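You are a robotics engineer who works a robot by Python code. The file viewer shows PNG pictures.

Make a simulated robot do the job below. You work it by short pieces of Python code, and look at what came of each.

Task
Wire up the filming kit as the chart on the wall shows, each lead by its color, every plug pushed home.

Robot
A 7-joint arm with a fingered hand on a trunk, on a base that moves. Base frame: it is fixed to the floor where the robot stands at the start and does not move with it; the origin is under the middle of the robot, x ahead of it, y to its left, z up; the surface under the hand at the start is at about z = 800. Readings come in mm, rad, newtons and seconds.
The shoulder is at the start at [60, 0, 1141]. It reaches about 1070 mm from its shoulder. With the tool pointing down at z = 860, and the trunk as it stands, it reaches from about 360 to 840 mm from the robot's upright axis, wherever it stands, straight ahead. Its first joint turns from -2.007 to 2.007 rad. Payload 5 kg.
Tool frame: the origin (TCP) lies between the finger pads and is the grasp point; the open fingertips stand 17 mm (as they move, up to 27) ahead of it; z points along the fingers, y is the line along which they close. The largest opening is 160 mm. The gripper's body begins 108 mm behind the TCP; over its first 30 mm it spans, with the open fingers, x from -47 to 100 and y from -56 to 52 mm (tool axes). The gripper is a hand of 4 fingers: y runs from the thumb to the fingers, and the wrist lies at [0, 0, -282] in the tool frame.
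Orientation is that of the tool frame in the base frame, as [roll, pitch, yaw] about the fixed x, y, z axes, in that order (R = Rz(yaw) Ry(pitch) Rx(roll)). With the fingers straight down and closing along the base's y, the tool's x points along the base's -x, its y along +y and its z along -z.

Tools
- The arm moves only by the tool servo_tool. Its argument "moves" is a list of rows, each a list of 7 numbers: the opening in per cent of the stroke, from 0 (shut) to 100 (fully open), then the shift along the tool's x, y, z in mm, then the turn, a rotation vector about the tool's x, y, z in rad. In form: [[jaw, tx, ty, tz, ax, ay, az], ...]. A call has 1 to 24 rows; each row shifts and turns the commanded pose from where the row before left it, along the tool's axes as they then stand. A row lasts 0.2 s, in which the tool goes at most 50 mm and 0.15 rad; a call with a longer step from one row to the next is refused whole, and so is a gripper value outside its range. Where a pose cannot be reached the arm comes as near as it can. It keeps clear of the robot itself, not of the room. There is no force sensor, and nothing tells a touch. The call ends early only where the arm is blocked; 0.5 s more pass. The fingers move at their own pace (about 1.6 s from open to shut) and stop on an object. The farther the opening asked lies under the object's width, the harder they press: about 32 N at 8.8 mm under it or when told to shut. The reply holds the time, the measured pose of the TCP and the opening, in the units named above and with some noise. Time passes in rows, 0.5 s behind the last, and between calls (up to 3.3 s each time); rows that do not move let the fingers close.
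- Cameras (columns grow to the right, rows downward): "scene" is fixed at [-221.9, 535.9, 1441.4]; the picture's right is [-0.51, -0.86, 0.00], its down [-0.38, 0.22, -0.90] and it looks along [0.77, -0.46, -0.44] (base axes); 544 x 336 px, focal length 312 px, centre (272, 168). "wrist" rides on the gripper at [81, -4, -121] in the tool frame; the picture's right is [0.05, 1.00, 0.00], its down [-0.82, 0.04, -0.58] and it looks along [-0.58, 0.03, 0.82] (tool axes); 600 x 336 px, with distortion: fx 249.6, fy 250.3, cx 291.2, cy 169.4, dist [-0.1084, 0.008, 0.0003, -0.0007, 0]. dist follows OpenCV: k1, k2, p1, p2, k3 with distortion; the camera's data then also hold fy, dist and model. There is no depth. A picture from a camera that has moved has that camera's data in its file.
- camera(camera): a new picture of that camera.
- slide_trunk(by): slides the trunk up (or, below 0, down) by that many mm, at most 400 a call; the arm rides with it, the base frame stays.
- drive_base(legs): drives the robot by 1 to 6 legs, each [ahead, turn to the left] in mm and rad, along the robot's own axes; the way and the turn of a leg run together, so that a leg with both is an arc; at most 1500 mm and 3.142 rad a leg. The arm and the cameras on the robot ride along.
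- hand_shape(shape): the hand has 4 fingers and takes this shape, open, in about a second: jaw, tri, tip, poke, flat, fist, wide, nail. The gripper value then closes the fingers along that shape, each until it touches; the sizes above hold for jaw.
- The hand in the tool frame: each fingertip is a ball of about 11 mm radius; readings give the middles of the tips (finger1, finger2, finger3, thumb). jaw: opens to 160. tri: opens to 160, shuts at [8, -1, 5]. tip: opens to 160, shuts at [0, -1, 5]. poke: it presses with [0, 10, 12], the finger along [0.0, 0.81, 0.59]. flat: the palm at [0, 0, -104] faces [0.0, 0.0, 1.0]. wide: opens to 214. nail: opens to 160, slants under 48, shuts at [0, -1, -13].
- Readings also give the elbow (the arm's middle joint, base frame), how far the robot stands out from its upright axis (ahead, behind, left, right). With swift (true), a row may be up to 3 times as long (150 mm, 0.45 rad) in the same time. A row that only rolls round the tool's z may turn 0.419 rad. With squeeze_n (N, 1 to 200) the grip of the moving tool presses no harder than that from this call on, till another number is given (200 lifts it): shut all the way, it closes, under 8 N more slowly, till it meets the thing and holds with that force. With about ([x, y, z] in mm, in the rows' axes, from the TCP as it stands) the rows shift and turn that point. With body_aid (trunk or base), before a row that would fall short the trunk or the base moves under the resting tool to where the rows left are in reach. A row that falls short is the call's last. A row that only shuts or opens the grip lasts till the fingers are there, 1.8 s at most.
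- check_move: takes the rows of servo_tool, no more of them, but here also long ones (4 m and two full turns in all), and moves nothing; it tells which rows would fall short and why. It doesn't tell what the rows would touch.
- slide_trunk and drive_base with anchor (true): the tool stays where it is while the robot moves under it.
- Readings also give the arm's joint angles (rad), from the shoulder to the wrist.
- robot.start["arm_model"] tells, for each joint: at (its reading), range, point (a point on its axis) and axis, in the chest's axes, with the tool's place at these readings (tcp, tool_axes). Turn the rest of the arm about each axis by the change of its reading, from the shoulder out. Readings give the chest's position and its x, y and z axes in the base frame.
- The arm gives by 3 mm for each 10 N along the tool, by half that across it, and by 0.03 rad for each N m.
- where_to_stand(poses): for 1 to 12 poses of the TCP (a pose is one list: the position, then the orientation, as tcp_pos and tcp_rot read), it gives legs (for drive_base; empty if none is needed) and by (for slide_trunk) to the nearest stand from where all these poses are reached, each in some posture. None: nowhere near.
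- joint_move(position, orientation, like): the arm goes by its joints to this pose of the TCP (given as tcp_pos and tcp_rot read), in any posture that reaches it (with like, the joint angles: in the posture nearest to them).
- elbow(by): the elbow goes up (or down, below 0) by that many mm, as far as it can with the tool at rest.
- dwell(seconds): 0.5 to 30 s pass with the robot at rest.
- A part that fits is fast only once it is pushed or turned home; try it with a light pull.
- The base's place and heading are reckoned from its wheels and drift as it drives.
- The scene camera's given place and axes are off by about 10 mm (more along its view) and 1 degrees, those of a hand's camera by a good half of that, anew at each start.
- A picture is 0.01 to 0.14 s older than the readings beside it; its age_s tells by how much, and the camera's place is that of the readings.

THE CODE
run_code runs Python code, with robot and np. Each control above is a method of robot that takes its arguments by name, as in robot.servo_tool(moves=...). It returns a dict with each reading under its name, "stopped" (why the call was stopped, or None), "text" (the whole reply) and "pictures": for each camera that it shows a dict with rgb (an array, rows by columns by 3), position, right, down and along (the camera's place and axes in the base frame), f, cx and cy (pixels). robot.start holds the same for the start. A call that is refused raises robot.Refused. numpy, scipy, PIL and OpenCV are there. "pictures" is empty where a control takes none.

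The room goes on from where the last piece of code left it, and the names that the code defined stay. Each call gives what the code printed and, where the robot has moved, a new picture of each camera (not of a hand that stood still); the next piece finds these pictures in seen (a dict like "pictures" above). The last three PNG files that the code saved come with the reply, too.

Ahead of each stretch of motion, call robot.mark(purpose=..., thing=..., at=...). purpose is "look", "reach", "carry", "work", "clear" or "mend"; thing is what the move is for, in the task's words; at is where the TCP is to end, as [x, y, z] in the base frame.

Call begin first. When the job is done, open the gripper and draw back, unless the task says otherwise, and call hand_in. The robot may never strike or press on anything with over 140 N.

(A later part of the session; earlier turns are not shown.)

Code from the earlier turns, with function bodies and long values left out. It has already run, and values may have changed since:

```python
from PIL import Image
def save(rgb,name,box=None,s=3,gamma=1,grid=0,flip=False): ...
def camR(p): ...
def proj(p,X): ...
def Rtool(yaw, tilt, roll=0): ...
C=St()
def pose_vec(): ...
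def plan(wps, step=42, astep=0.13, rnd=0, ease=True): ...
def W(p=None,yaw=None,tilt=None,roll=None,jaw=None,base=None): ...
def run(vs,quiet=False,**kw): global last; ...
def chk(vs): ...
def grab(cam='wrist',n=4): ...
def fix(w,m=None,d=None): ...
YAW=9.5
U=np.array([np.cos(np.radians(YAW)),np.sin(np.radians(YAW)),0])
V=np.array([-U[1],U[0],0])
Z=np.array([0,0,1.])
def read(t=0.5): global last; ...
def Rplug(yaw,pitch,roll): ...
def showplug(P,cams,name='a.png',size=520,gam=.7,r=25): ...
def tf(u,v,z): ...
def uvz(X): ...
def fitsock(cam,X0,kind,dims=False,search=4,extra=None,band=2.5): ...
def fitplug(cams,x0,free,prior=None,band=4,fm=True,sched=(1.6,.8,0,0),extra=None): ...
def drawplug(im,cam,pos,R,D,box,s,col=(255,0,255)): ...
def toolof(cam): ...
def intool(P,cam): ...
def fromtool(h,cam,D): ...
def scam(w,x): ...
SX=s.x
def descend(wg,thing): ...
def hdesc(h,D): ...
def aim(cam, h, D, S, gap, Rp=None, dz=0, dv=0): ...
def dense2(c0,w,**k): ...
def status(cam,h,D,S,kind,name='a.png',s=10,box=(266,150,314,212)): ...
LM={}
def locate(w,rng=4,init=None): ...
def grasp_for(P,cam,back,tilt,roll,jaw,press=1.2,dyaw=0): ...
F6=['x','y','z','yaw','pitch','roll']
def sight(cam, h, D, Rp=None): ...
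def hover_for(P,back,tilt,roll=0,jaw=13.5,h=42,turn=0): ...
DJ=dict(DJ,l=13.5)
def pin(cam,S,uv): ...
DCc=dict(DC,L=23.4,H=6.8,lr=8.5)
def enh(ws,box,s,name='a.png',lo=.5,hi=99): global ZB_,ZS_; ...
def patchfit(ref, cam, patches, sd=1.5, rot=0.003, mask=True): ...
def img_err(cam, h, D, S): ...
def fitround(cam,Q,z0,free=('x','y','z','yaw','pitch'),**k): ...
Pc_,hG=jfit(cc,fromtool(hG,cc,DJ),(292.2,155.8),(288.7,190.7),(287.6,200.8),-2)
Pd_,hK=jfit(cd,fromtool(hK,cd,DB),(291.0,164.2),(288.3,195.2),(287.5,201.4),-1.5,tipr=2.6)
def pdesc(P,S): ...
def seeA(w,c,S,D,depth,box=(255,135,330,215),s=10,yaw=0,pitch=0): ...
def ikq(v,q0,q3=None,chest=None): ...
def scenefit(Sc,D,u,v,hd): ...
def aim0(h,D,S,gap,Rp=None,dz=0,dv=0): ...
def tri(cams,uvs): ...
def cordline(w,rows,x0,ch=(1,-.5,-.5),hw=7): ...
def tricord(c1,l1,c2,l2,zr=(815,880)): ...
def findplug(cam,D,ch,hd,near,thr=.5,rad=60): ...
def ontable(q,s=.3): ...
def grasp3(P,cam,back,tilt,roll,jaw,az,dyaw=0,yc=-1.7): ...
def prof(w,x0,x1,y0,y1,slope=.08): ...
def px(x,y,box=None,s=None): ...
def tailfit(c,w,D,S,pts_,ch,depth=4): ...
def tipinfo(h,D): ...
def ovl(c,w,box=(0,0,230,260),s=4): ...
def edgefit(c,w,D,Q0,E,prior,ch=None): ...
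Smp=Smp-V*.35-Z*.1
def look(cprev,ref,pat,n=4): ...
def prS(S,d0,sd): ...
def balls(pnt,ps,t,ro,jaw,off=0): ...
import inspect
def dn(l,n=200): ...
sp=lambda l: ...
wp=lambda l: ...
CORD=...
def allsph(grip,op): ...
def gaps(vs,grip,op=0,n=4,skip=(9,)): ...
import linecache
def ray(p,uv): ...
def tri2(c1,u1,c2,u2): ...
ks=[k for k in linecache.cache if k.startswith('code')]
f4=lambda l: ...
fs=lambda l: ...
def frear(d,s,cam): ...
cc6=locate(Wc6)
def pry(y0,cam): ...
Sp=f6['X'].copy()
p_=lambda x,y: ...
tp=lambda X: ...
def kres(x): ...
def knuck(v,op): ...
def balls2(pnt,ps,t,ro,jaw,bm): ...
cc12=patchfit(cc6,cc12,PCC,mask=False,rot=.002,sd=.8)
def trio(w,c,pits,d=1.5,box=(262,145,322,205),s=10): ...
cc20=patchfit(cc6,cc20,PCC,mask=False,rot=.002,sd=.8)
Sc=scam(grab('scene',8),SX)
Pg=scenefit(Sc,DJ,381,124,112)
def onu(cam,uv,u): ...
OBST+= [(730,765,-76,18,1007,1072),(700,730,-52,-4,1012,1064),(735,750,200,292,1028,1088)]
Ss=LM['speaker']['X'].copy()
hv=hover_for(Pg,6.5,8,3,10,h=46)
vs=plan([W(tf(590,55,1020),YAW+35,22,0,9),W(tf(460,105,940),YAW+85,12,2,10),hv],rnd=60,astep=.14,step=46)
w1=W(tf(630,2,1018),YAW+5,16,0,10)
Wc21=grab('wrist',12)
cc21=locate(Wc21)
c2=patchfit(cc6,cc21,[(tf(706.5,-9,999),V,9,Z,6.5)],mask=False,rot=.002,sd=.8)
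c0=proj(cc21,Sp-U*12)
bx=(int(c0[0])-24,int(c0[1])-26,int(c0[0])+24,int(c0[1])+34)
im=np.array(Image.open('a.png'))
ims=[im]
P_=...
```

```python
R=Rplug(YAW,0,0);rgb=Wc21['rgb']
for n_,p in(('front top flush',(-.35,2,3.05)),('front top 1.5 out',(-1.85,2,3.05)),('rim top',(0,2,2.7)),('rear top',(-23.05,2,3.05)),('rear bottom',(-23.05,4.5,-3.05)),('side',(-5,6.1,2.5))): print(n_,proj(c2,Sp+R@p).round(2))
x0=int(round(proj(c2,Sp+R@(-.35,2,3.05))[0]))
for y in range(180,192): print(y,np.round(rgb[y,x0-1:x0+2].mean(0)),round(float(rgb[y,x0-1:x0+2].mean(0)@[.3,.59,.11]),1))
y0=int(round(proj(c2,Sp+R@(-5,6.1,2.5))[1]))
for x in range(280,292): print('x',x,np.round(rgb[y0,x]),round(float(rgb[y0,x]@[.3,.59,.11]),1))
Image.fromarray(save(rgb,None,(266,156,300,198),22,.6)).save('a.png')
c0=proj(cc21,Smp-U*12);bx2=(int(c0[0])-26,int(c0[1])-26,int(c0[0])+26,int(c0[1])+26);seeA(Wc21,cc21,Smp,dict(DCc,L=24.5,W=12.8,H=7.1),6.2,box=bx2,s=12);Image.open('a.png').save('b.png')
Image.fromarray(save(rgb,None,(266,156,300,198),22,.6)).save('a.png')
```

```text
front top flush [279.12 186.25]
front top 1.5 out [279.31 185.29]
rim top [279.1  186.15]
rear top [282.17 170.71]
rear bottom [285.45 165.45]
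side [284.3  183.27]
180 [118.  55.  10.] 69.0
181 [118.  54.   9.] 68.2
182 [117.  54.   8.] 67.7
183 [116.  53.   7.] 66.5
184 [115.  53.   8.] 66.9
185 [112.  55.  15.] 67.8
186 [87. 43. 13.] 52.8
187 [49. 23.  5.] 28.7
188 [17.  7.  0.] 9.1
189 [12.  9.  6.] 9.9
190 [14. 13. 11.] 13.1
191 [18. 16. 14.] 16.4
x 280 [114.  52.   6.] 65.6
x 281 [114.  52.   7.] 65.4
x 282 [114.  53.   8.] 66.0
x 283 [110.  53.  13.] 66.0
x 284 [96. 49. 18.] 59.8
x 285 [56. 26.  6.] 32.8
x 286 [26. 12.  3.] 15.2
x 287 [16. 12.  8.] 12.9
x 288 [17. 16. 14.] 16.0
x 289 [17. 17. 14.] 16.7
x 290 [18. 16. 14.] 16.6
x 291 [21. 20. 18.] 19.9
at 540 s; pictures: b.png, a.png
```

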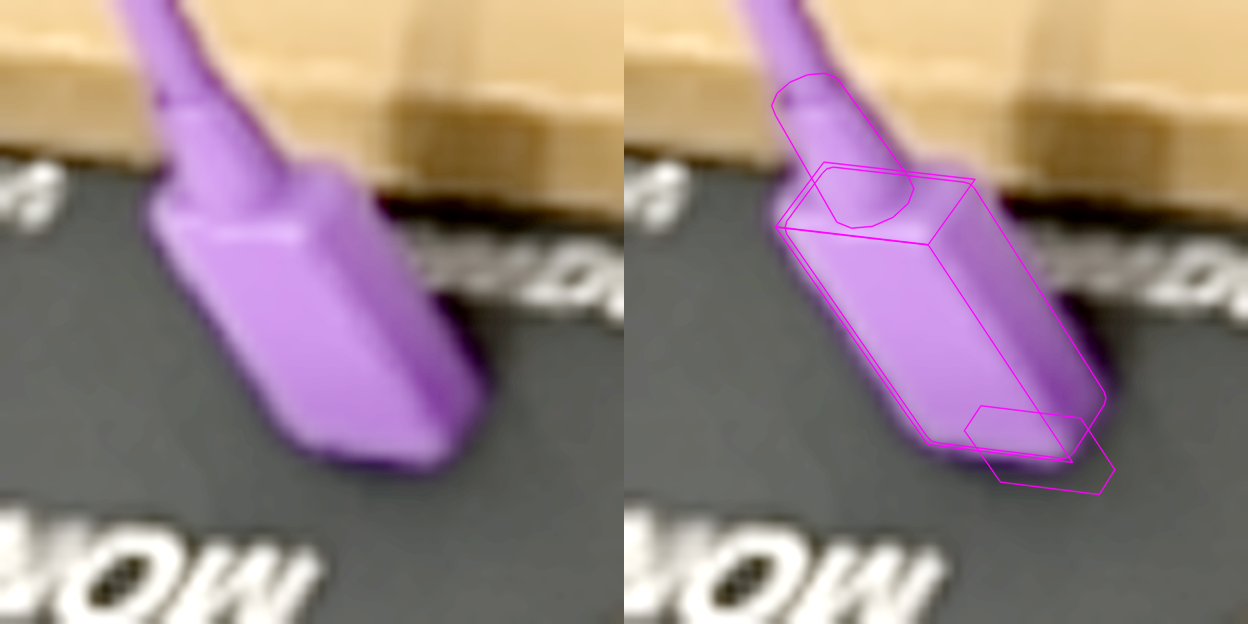

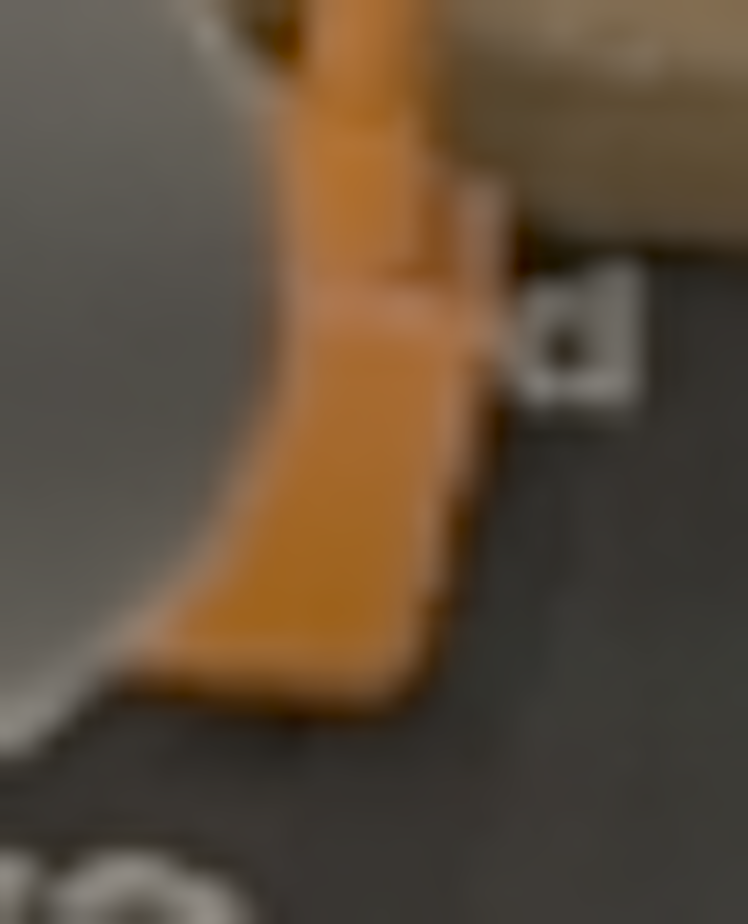

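```python
vs=plan([W(tf(560,55,1010),YAW+42,14,1,10),W(tf(450,105,930),YAW+88,10,2,10),hv],rnd=60,astep=.14,step=46);print(len(vs),gaps([pose_vec()]+vs,False,5));assert 'every row' in chk(vs)['text']
r=run(vs)
Wg1=grab('wrist',6);cg1=locate(Wg1)
Pg1=fitplug([cg1],Pg,['x','y','yaw'],sched=(3,1.6,.8,0,0));pdesc(Pg1,np.zeros(3));print(Pg1['rms'])
Q=fitplug([cg1],Pg1,['x','y','yaw','L','l'],sched=(0,0));print(Q['L'],Q['l'],Q['rms']);showplug(Pg1,[cg1],'a.png',700,r=36)
```

```text
15 [(45, 'th', 'orange'), (51, 'thk1', 'red'), (52, 'th', 27), (52, 'thk1', 'redrel')]
every row is in reach
fingertips at the last pose, as now bent (base frame): [[276.0, 84.0, 865.0], [345.0, 168.0, 862.0], [241.0, 132.0, 875.0], [377.0, 190.0, 862.0]]
t 543.8 tcp [356.3, 179.6, 848.9] err [-2.86  0.83  0.7 ] roterr(mrad) [-1.  5.  3.] w 15.4 stop None
front [372.37 139.06 804.7 ] tip [366.13 151.02 804.7 ] rear [385.41 114.05 804.7 ] yaw 117.5 pitch 0.0 roll 0.0
0.6624586407309664
27.129487774876047 12.681545283156767 0.601069657929577
at 544 s; pictures: scene, wrist, a.png
```

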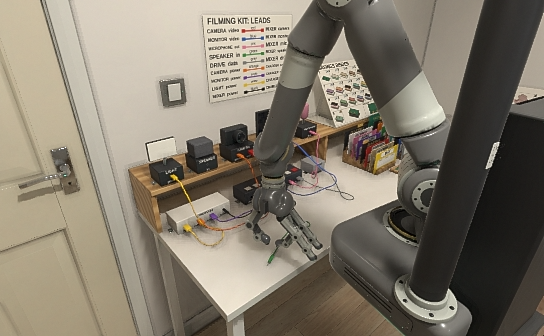

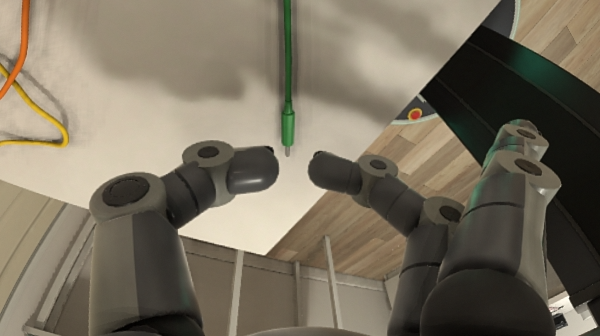

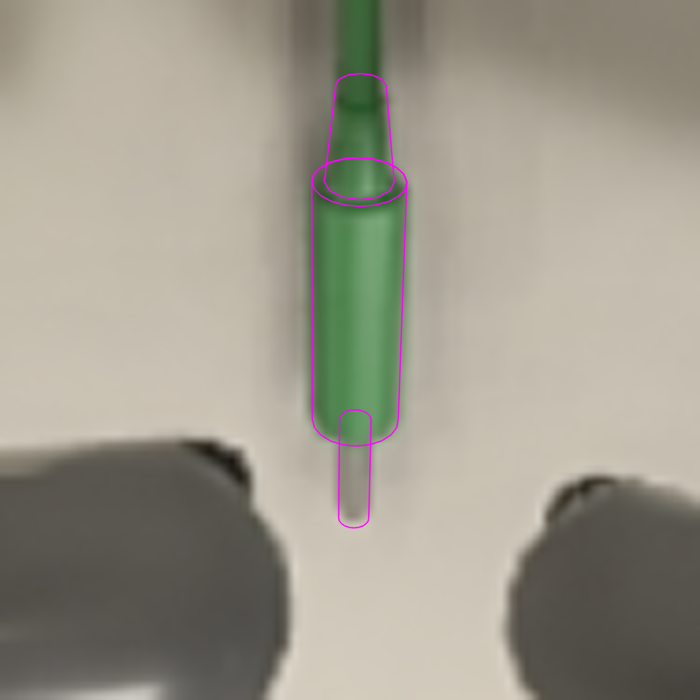

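```python
wg=grasp_for(Pg1,cg1,4,7.5,1.5,10,press=1.6);print(uvz(wg[:3]),wg[3]-YAW);assert 'every row' in chk([wg])['text']
Wg2=descend(wg,'green lead');cg2=dense2(cg1,Wg2);print(cg2['q'],cg2['dev'],uvz(toolof(cg2)[0]),uvz(np.array(last['tcp_pos'])))
Pg2=fitplug([cg2],Pg1,['x','y','yaw','L'],sched=(1.6,.8,0,0));print(Pg2['L']);pdesc(Pg2,np.zeros(3));h_=intool(Pg2,cg2);hdesc(h_,Pg2);tipinfo(h_,Pg2);showplug(Pg2,[cg2],'a.png',700,r=36)
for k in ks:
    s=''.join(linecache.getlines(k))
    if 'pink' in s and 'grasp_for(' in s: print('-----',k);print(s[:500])
```

```text
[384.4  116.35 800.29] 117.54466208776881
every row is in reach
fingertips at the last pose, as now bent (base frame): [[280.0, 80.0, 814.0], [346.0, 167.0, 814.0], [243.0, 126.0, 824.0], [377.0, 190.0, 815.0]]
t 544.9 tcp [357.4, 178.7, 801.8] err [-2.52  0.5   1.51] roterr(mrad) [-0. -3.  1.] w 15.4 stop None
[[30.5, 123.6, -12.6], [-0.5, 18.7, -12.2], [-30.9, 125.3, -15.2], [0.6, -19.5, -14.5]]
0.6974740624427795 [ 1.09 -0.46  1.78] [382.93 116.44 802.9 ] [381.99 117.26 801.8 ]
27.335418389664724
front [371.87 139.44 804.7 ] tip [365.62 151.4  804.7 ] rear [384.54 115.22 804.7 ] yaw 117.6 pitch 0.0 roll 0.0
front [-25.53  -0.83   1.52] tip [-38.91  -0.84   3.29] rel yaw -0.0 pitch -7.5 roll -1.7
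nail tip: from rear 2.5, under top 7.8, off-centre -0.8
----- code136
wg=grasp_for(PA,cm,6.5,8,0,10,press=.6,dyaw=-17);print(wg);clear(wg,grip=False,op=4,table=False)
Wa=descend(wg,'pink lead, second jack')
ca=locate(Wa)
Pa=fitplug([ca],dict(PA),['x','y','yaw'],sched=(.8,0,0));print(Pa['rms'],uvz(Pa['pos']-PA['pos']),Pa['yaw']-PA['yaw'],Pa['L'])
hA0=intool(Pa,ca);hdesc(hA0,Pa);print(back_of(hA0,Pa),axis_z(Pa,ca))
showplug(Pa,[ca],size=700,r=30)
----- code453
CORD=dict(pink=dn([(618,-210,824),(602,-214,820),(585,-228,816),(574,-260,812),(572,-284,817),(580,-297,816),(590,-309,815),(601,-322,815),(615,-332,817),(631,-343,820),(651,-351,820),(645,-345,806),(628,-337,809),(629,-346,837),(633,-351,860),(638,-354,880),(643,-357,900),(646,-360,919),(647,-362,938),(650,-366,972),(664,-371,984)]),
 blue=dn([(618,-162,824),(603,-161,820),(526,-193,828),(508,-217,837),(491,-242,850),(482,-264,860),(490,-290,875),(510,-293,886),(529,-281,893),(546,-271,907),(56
at 545 s; pictures: scene, wrist, a.png
```

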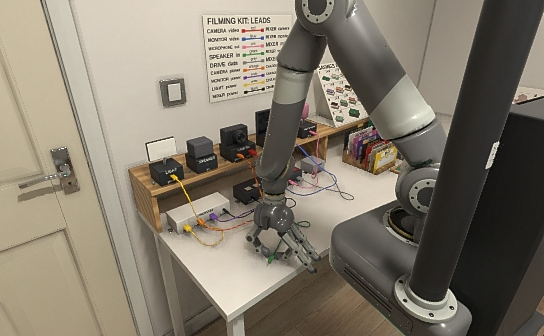

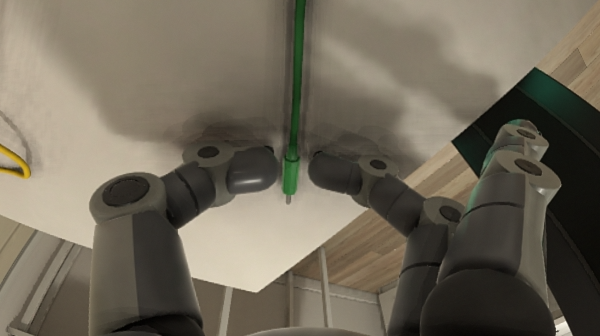

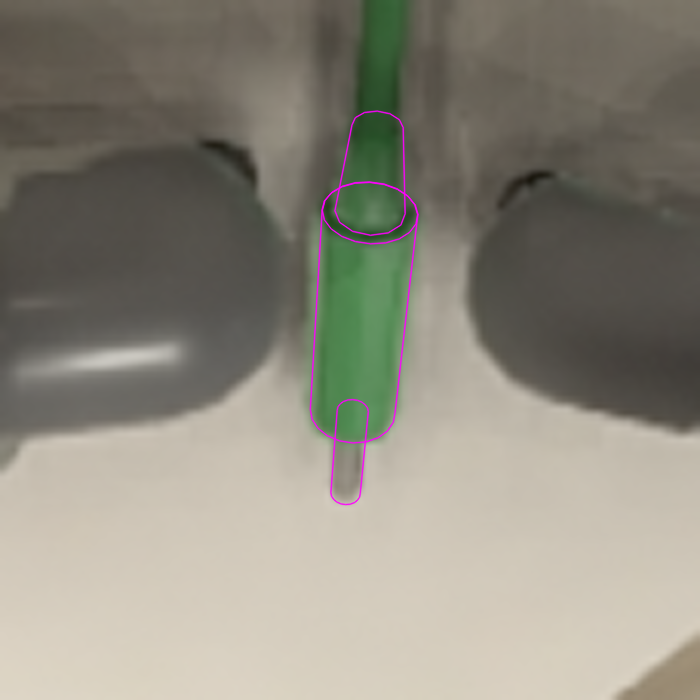

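```python
Rt=Rtool(*pose_vec()[3:6]);sh=Rt@np.array([-.7,.5,0]);sh[2]=0
v0=W(C.p+sh,jaw=0)
r=run([v0,v0,v0],quiet=True,squeeze_n=15);print(r['gripper_width'],r['fingertips'],r['tcp_pos'][2])
Wg3=grab('wrist',3)
robot.mark(purpose='carry',thing='green lead',at=list(tf(685,123,982).round()))
r=run([W(v0[:3]+Z*z+(U*.9-V*.1)*d,yaw=v0[3]-d*.25,base=v0) for z,d in((4,0),(11,1),(21,4),(33,12))]);print(r['fingertips'])
Wg4=grab('wrist',6);cg4=fix(Wg4);DG=dict(DJ,L=27.3,l=13.2)
Pg4,hJ=fitround(cg4,fromtool(h_,cg4,DG),-2);tipinfo(hJ,DG);showplug(Pg4,[cg4],'b.png',700,r=36);enh([Wg2,Wg3,Wg4],(268,135,314,215),10)
```

```text
1.4 [[29.6, 115.3, -7.2], [0.1, 11.6, -10.8], [-30.1, 111.4, -4.6], [-0.4, -14.4, -13.8]] 801.7
t 547.9 tcp [370.0, 179.0, 834.8] err [ 0.04 -0.06  1.51] roterr(mrad) [-0. -1.  3.] w 0.3 stop None
[[30.3, 97.9, 2.5], [0.1, 11.6, -10.8], [-30.0, 95.1, 4.9], [0.6, -13.8, -13.4]]
front [-25.36  -0.85   0.74] tip [-38.49  -0.68   2.1 ] rel yaw 0.7 pitch -5.9 roll 0.1
{'x': 0.11, 'y': 0.14, 'z': 0.16, 'yaw': 0.07, 'pitch': 0.22} rms 0.65
nail tip: from rear 2.6, under top 7.8, off-centre -0.5
at 548 s; pictures: scene, wrist, b.png, a.png
```

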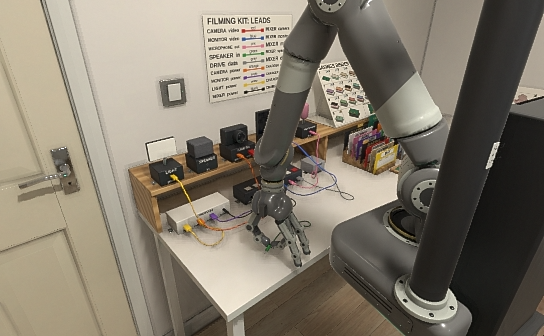

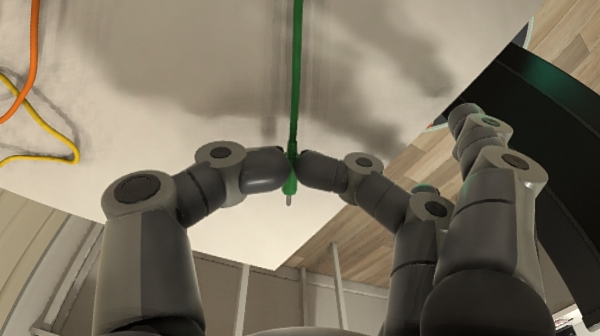

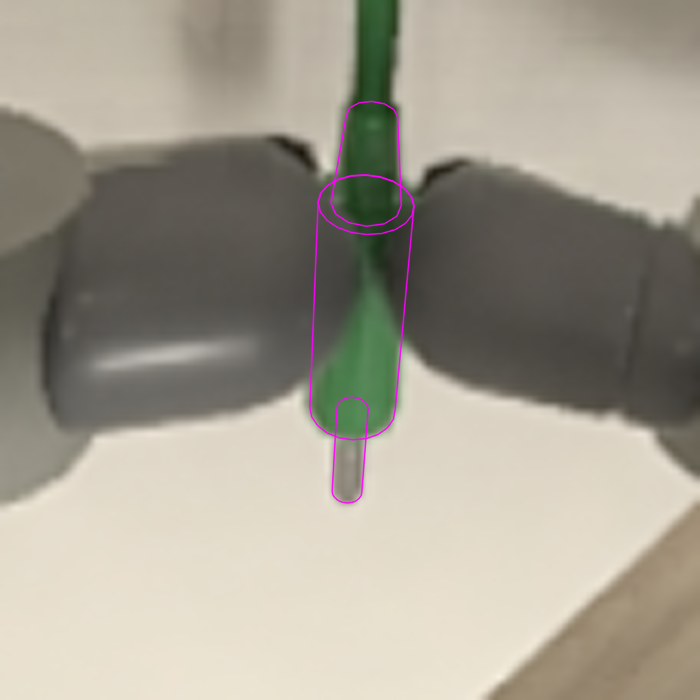

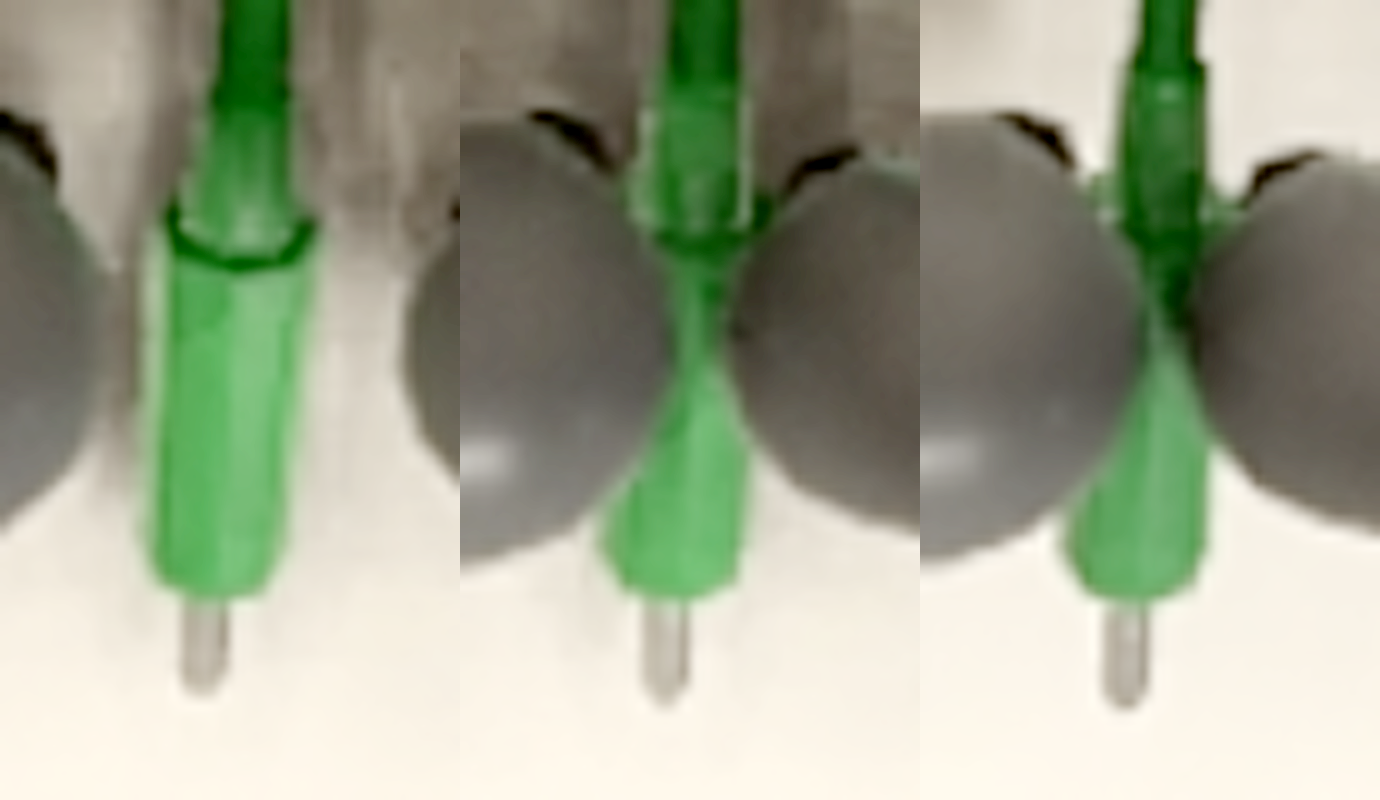

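```python
RpJ=Rplug(YAW+.5,0,27)
pre=aim0(hJ,DG,Ss,15,RpJ);print(uvz(pre[:3]),pre[3:6]-[YAW,0,0],gaps(aim0(hJ,DG,Ss,-13.2,RpJ),True,0,5))
wps=[W(tf(425,112,905),YAW+92,7,3),W(tf(510,116,975),YAW+42,7,13),W(pre[:3]-U*45+Z*6,yaw=YAW+6,roll=25,base=pre),pre]
vs=plan(wps,rnd=50,step=36,astep=.13);print(len(vs),gaps([pose_vec()]+vs,True,0));assert 'every row' in chk(vs+[aim0(hJ,DG,Ss,-22,RpJ)])['text']
r=run(vs);print(r['fingertips'])
Wg5=grab('wrist',8);cg5=locate(Wg5);print(cg5['n'],cg5['sd'],uvz(toolof(cg5)[0]-C.p))
fj=fitsock(cg5,Ss,'J',search=3);print(uvz(fj['X']),fj['r2'],fj['uv'])
enh([Wg4,Wg5],(268,135,314,230),10,'b.png');status(cg5,hJ,DG,fj['X'],'J',box=(262,140,318,235),s=10);
Sc=scam(grab('scene',6),SX);save(Sc['rgb'],'c.png',(140,100,340,270),6,.8)
```

```text
[653.2  123.42 982.47] [-0.32  5.52 27.  ] [(5, 'f3', 8), (5, 'f3k2', 26), (12, 'f3', 30), (13, 'palm', 28), (14, 'thk1', 7)]
18 [(17, 'f3', 8), (27, 'f3k2', 26), (28, 'palm', 29), (29, 'thk2', 'orange')]
every row is in reach
fingertips at the last pose, as now bent (base frame): [[617.0, 321.0, 1023.0], [658.0, 241.0, 999.0], [676.0, 326.0, 1025.0], [662.0, 218.0, 989.0]]
t 552.0 tcp [623.5, 228.0, 983.7] err [-0.37 -1.54  1.23] roterr(mrad) [3. 0. 4.] w 0.3 stop None
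[[30.2, 94.7, 4.0], [0.1, 11.6, -10.8], [-29.6, 93.7, 3.6], [0.6, -13.8, -13.4]]
2 [0.43 0.27 0.34] [-2.29 -2.24  1.84]
[706.7  121.95 983.59] 0.9418109722732311 [288.36 216.58]
tip - socket (u,v,z) [-17.29  -2.22   1.82] yaw 0.7 pitch -0.0 roll 27.1
at 552 s; pictures: scene, wrist, b.png, a.png, c.png
```

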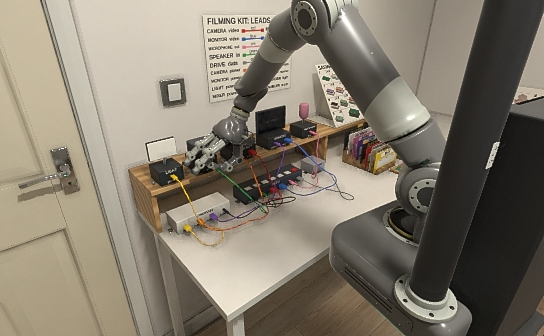

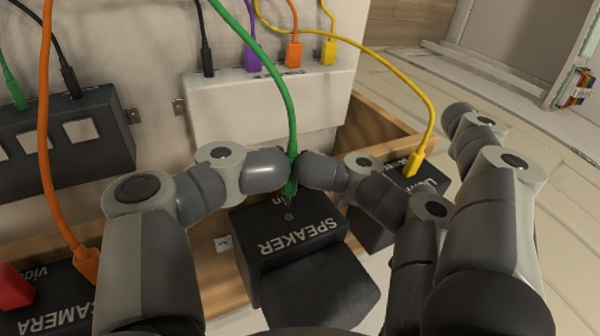

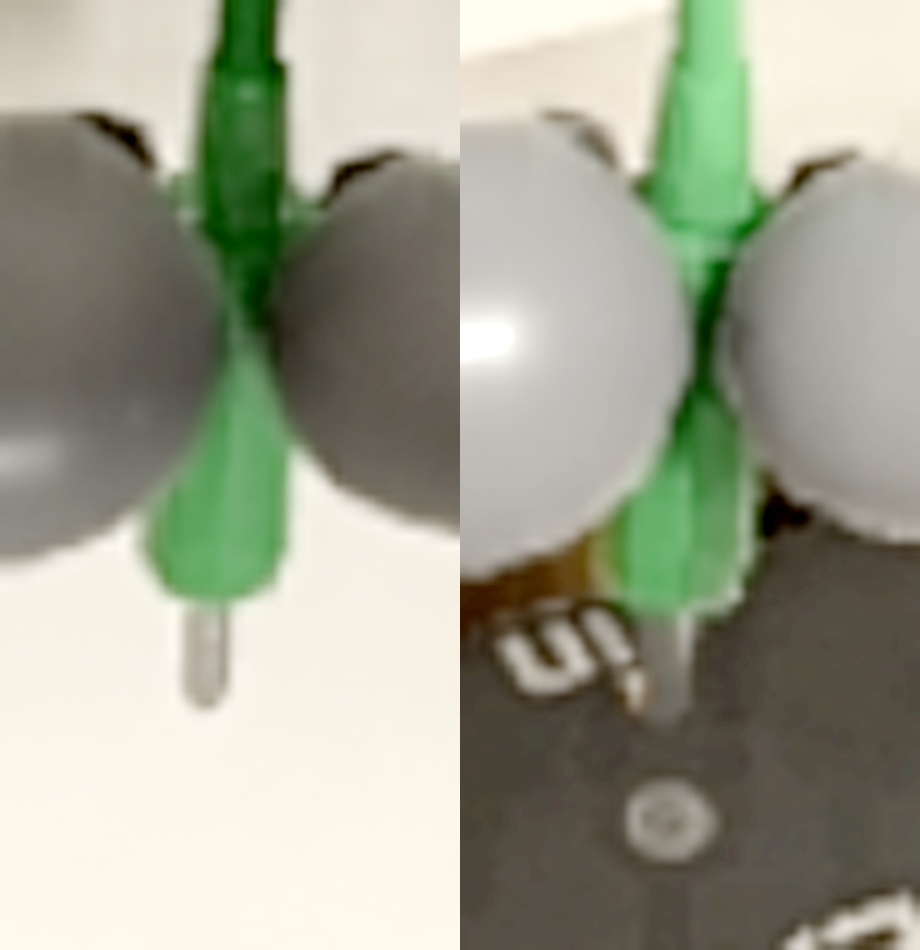

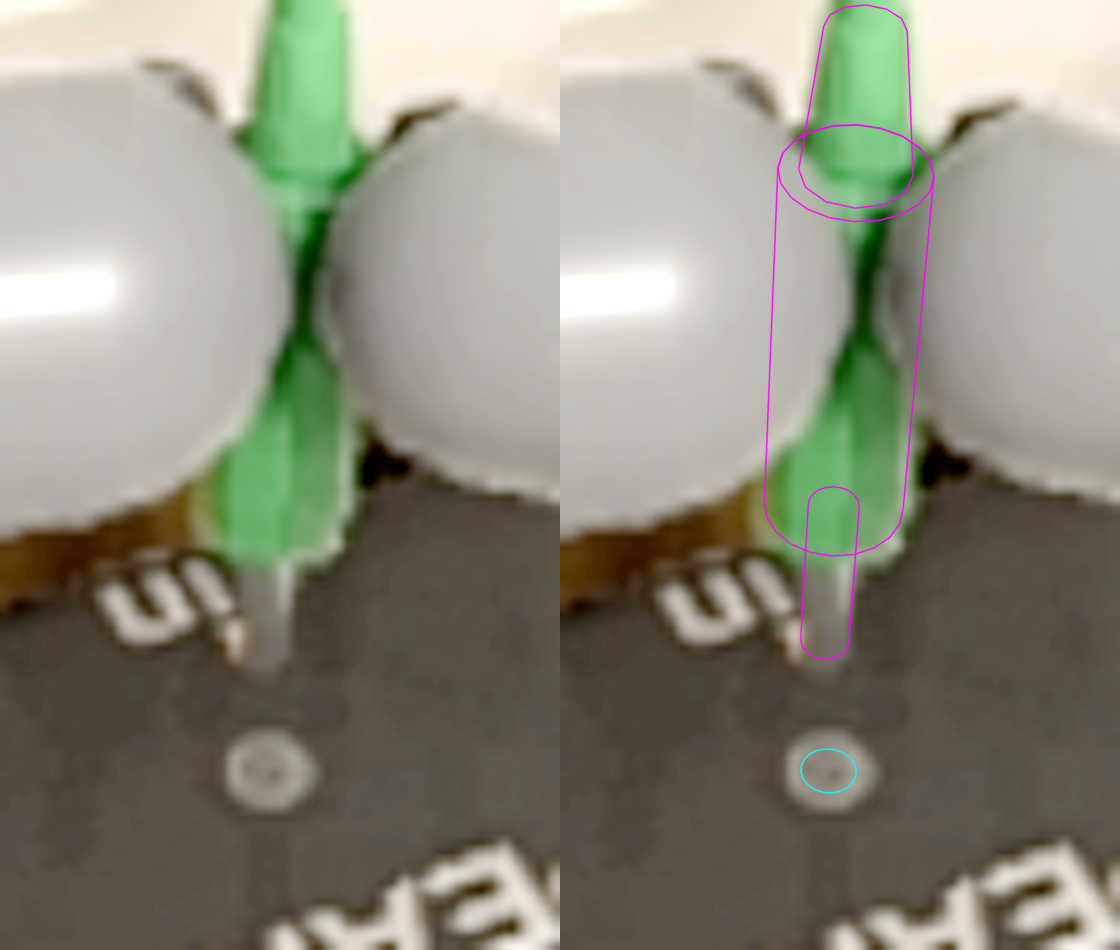

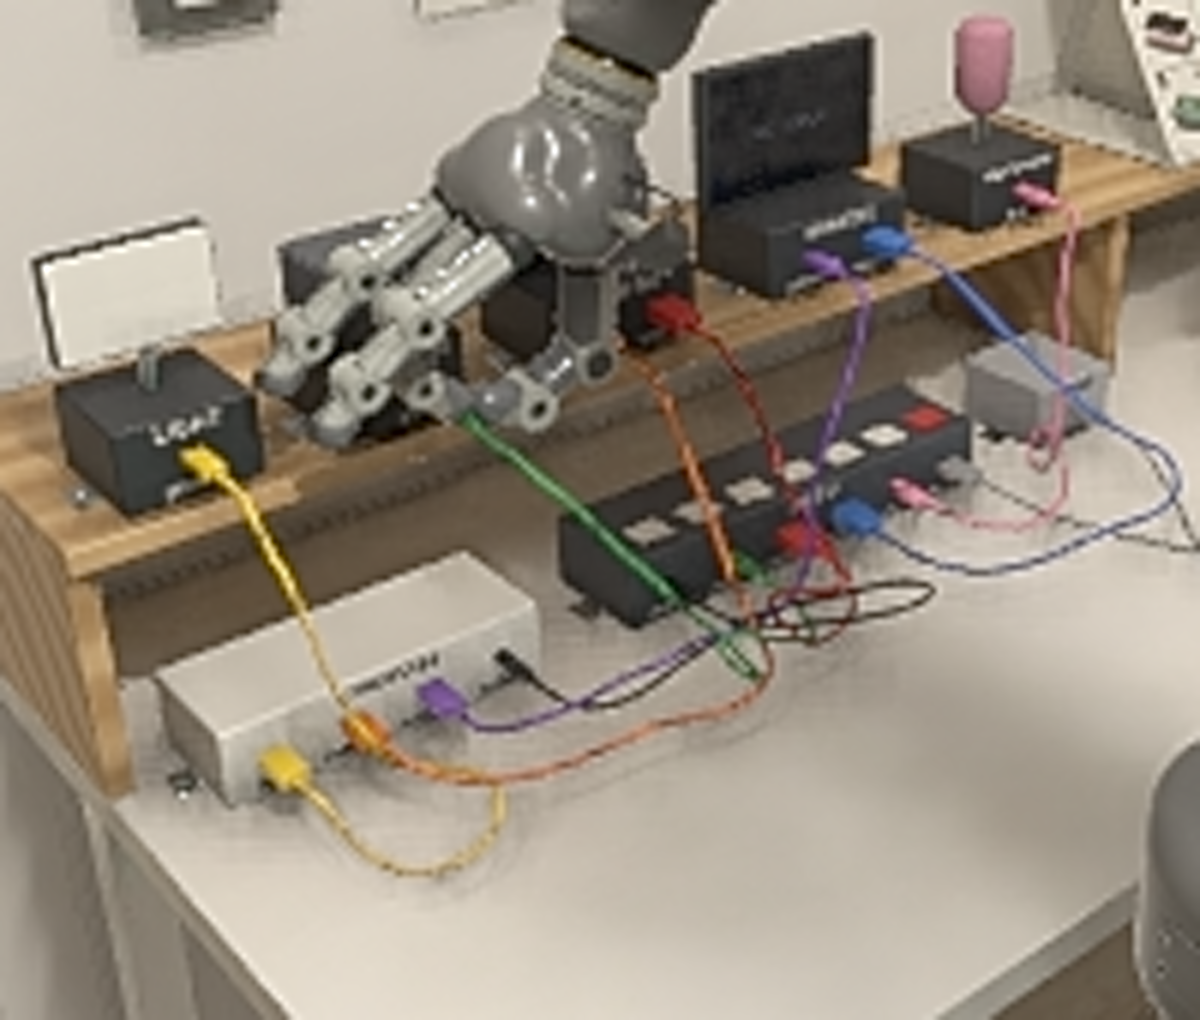

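```python
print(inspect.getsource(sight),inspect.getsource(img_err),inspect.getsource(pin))
Sj=fj['X'].copy();hJ=(hJ[0]+np.array([-.2,0,-.2]),hJ[1]);TIP=hJ[0]+hJ[1][:,0]*DG['l']
a=aim(cg5,hJ,DG,Sj,0,RpJ);sd=sight(cg5,hJ,DG,RpJ);print(uvz(a[:3]),uvz(sd))
g=W(a[:3]-sd/np.linalg.norm(sd)*2.5-U*2.2,base=a);print(uvz(g[:3]),gaps(g,True,0))
robot.mark(purpose='work',thing='green plug into SPEAKER in',at=list(tf(682,125,981).round()))
r=run([W((C.p+g[:3])/2+U*1.5,base=g),g])
PSP=[(tf(706.7,122,999),V,26,Z,6.5)]
Wg6,cg6=look(cg5,cg5,PSP,6);img_err(cg6,hJ,DG,Sj);status(cg6,hJ,DG,Sj,'J',box=(268,170,310,225),s=15);
```

```text
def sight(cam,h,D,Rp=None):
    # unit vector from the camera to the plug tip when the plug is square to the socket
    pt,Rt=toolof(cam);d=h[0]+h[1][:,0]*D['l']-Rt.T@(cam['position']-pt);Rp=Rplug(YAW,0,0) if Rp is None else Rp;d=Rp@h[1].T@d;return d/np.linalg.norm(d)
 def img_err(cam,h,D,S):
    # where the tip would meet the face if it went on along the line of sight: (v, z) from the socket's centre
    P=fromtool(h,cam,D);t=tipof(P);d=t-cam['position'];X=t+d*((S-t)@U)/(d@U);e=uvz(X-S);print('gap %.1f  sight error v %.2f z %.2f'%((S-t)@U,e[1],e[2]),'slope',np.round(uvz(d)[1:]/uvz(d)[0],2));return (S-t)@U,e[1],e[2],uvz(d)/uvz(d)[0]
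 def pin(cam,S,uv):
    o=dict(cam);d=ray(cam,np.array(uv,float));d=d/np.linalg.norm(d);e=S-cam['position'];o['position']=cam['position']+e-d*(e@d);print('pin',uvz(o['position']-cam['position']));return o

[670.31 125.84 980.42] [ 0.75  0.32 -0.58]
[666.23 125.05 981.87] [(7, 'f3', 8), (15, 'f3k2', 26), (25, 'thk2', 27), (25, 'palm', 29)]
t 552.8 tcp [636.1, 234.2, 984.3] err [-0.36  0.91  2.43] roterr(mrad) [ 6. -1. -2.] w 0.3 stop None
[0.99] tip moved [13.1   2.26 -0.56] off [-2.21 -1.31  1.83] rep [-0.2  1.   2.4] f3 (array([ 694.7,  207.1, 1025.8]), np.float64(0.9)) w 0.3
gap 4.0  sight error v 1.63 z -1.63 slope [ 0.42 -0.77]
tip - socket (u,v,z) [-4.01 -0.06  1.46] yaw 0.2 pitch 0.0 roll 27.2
at 553 s; pictures: scene, wrist, a.png
```

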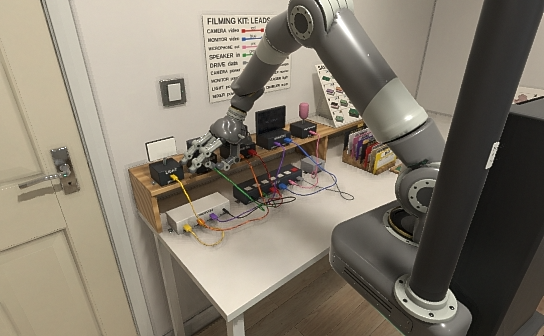

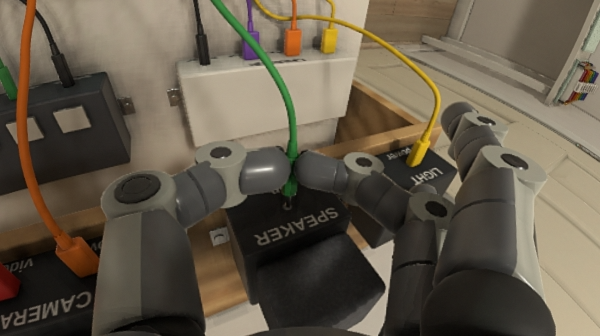

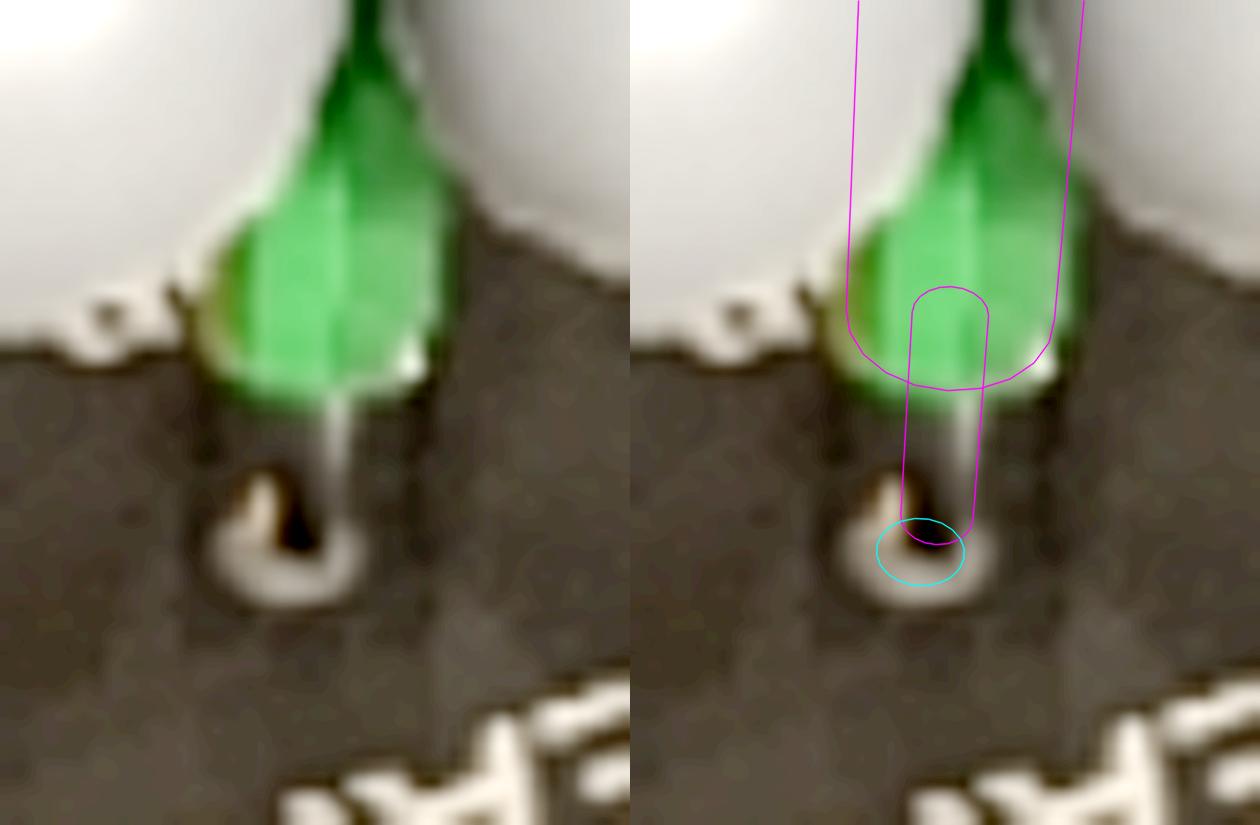

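```python
p0=C.p.copy();r=run([W(p0+tf(2.6,.3,-1.4)),W(p0+tf(5.2,.35,-1.7))])
Wg7,cg7=look(cg6,cg5,PSP,6);img_err(cg7,hJ,DG,Sj);status(cg7,hJ,DG,Sj,'J',box=(268,170,310,225),s=15);
```

```text
t 553.5 tcp [640.6, 234.9, 981.6] err [-0.93  0.4   1.43] roterr(mrad) [ 6.  1. -2.] w 0.2 stop None
[0.98] tip moved [ 4.49  0.77 -1.24] off [-2.93 -0.93  2.32] rep [-0.8  0.6  1.4] f3 (array([ 699.1,  207.9, 1024.6]), np.float64(-3.5)) w 0.2
gap -0.5  sight error v 0.50 z 0.59 slope [ 0.42 -0.77]
tip - socket (u,v,z) [0.48 0.71 0.22] yaw 0.3 pitch -0.0 roll 27.2
at 554 s; pictures: scene, wrist, a.png
```

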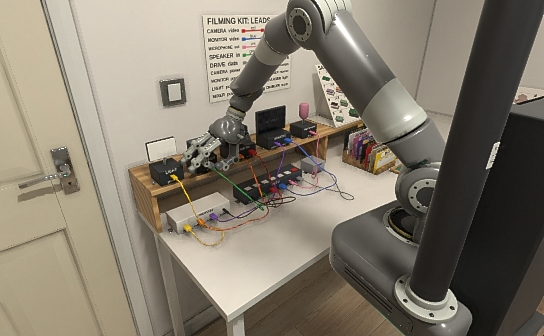

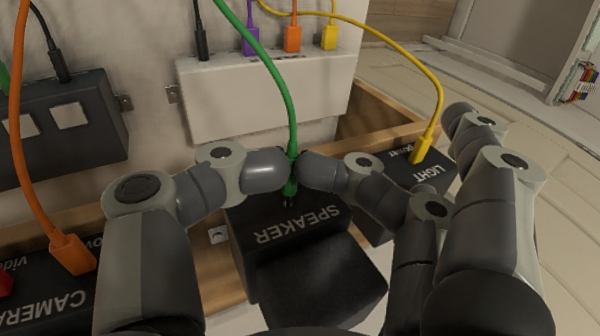

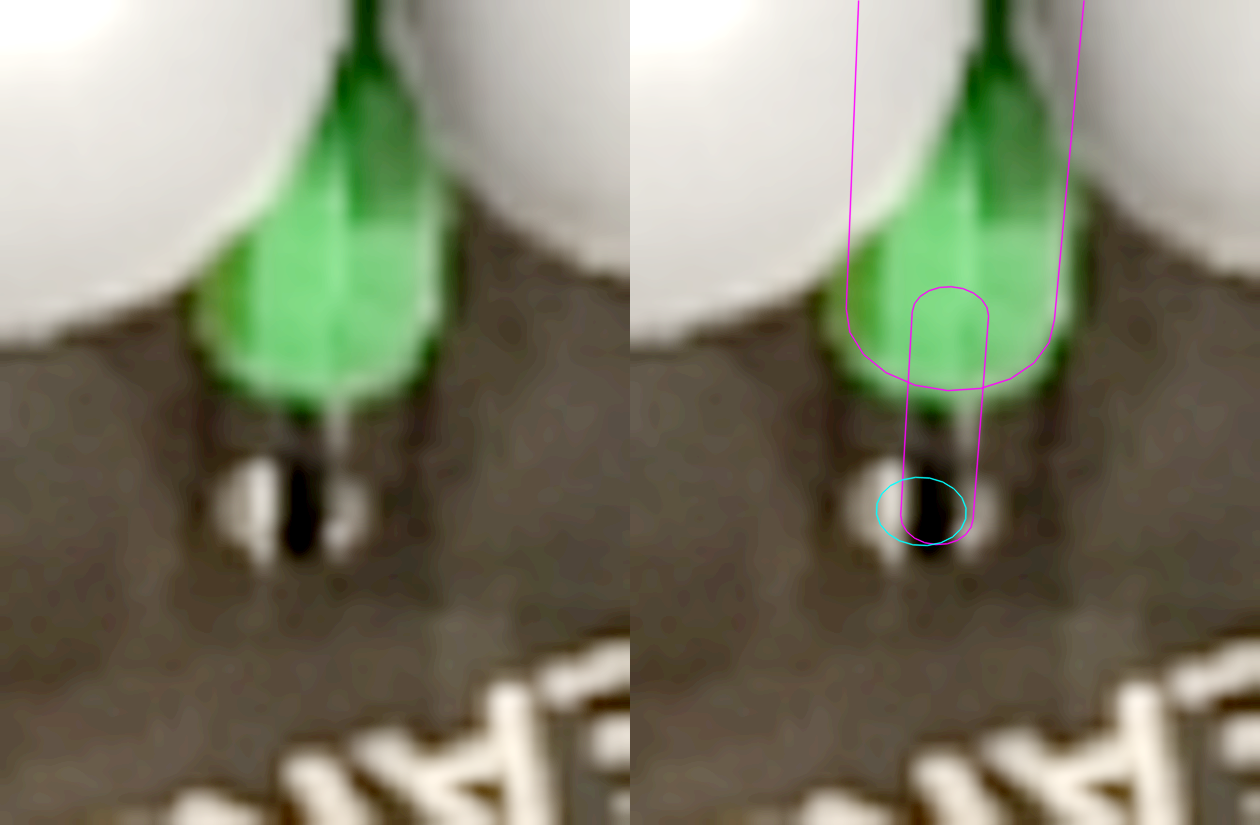

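```python
p0=C.p.copy();r=run([W(p0+tf(0,.15,-1.5)),W(p0+tf(1.6,.4,-2.2))])
Wg8,cg8=look(cg7,cg5,PSP,6);img_err(cg8,hJ,DG,Sj);status(cg8,hJ,DG,Sj,'J',box=(268,170,310,225),s=15);
```

```text
t 554.2 tcp [643.1, 235.9, 980.7] err [0.06 0.75 2.73] roterr(mrad) [ 6. -1. -2.] w 0.2 stop None
[0.98] tip moved [ 2.47  0.51 -2.16] off [-2.05 -0.74  2.3 ] rep [0.2 0.7 2.7] f3 (array([ 701.7,  208.4, 1022.5]), np.float64(-6.1)) w 0.2
gap -3.0  sight error v -0.02 z 0.32 slope [ 0.42 -0.77]
tip - socket (u,v,z) [ 2.96  1.22 -1.95] yaw 0.2 pitch 0.1 roll 27.2
at 554 s; pictures: scene, wrist, a.png
```

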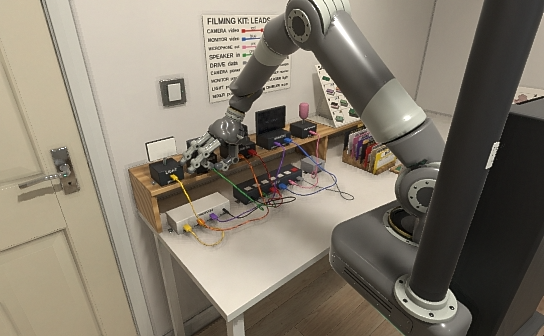

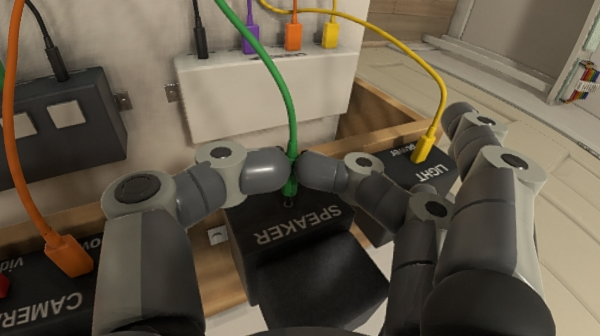

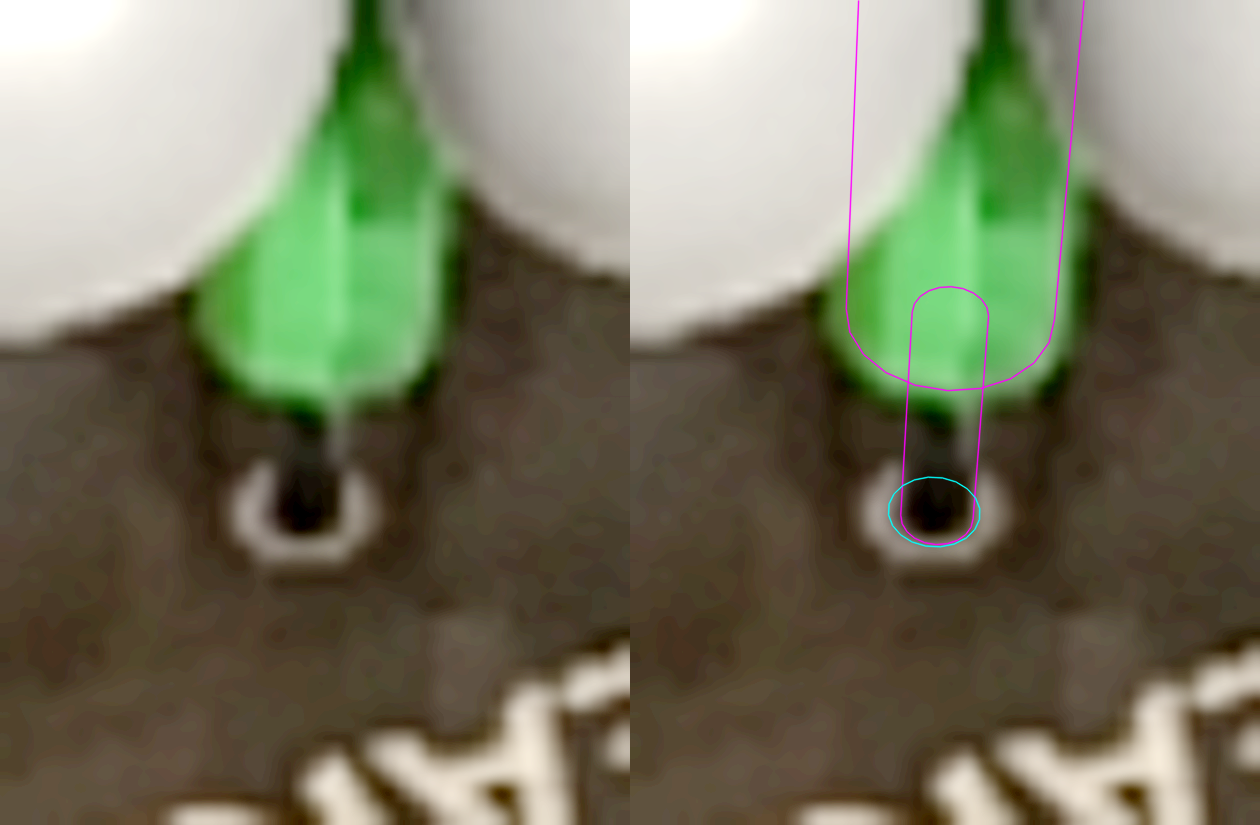

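```python
import inspect
print(uvz(C.p),pose_vec())
p=C.p+U*12+V*0.2+Z*0.3
robot.mark(purpose='work',thing='green lead: plug into SPEAKER in',at=[float(x) for x in p])
run(plan([W(p)],step=4),squeeze_n=200)
Wg9,cg9=look(cg8,cg5,PSP,6)
img_err(cg9,hJ,DG,Sj)
status(cg9,hJ,DG,Sj,'J',box=(262,160,316,225),s=12);
```

```text
[673.03 125.8  977.97] [643.04 235.15 977.97   9.04   5.57  26.85   0.  ]
t 555.4 tcp [647.7, 237.0, 978.7] err [-7.14 -0.33  0.43] roterr(mrad) [3. 4. 3.] w 0.0 stop None
[0.98] tip moved [ 5.19  0.77 -0.99] off [-8.87 -0.38  1.13] rep [-7.1  0.9  0.4] f3 (array([ 706.5,  209.8, 1021.5]), np.float64(-10.9)) w 0.0
gap -8.1  sight error v -1.48 z 3.38 slope [ 0.43 -0.78]
tip - socket (u,v,z) [ 8.15  1.99 -2.94] yaw 0.5 pitch -0.1 roll 27.1
at 555 s; pictures: scene, wrist, a.png
```

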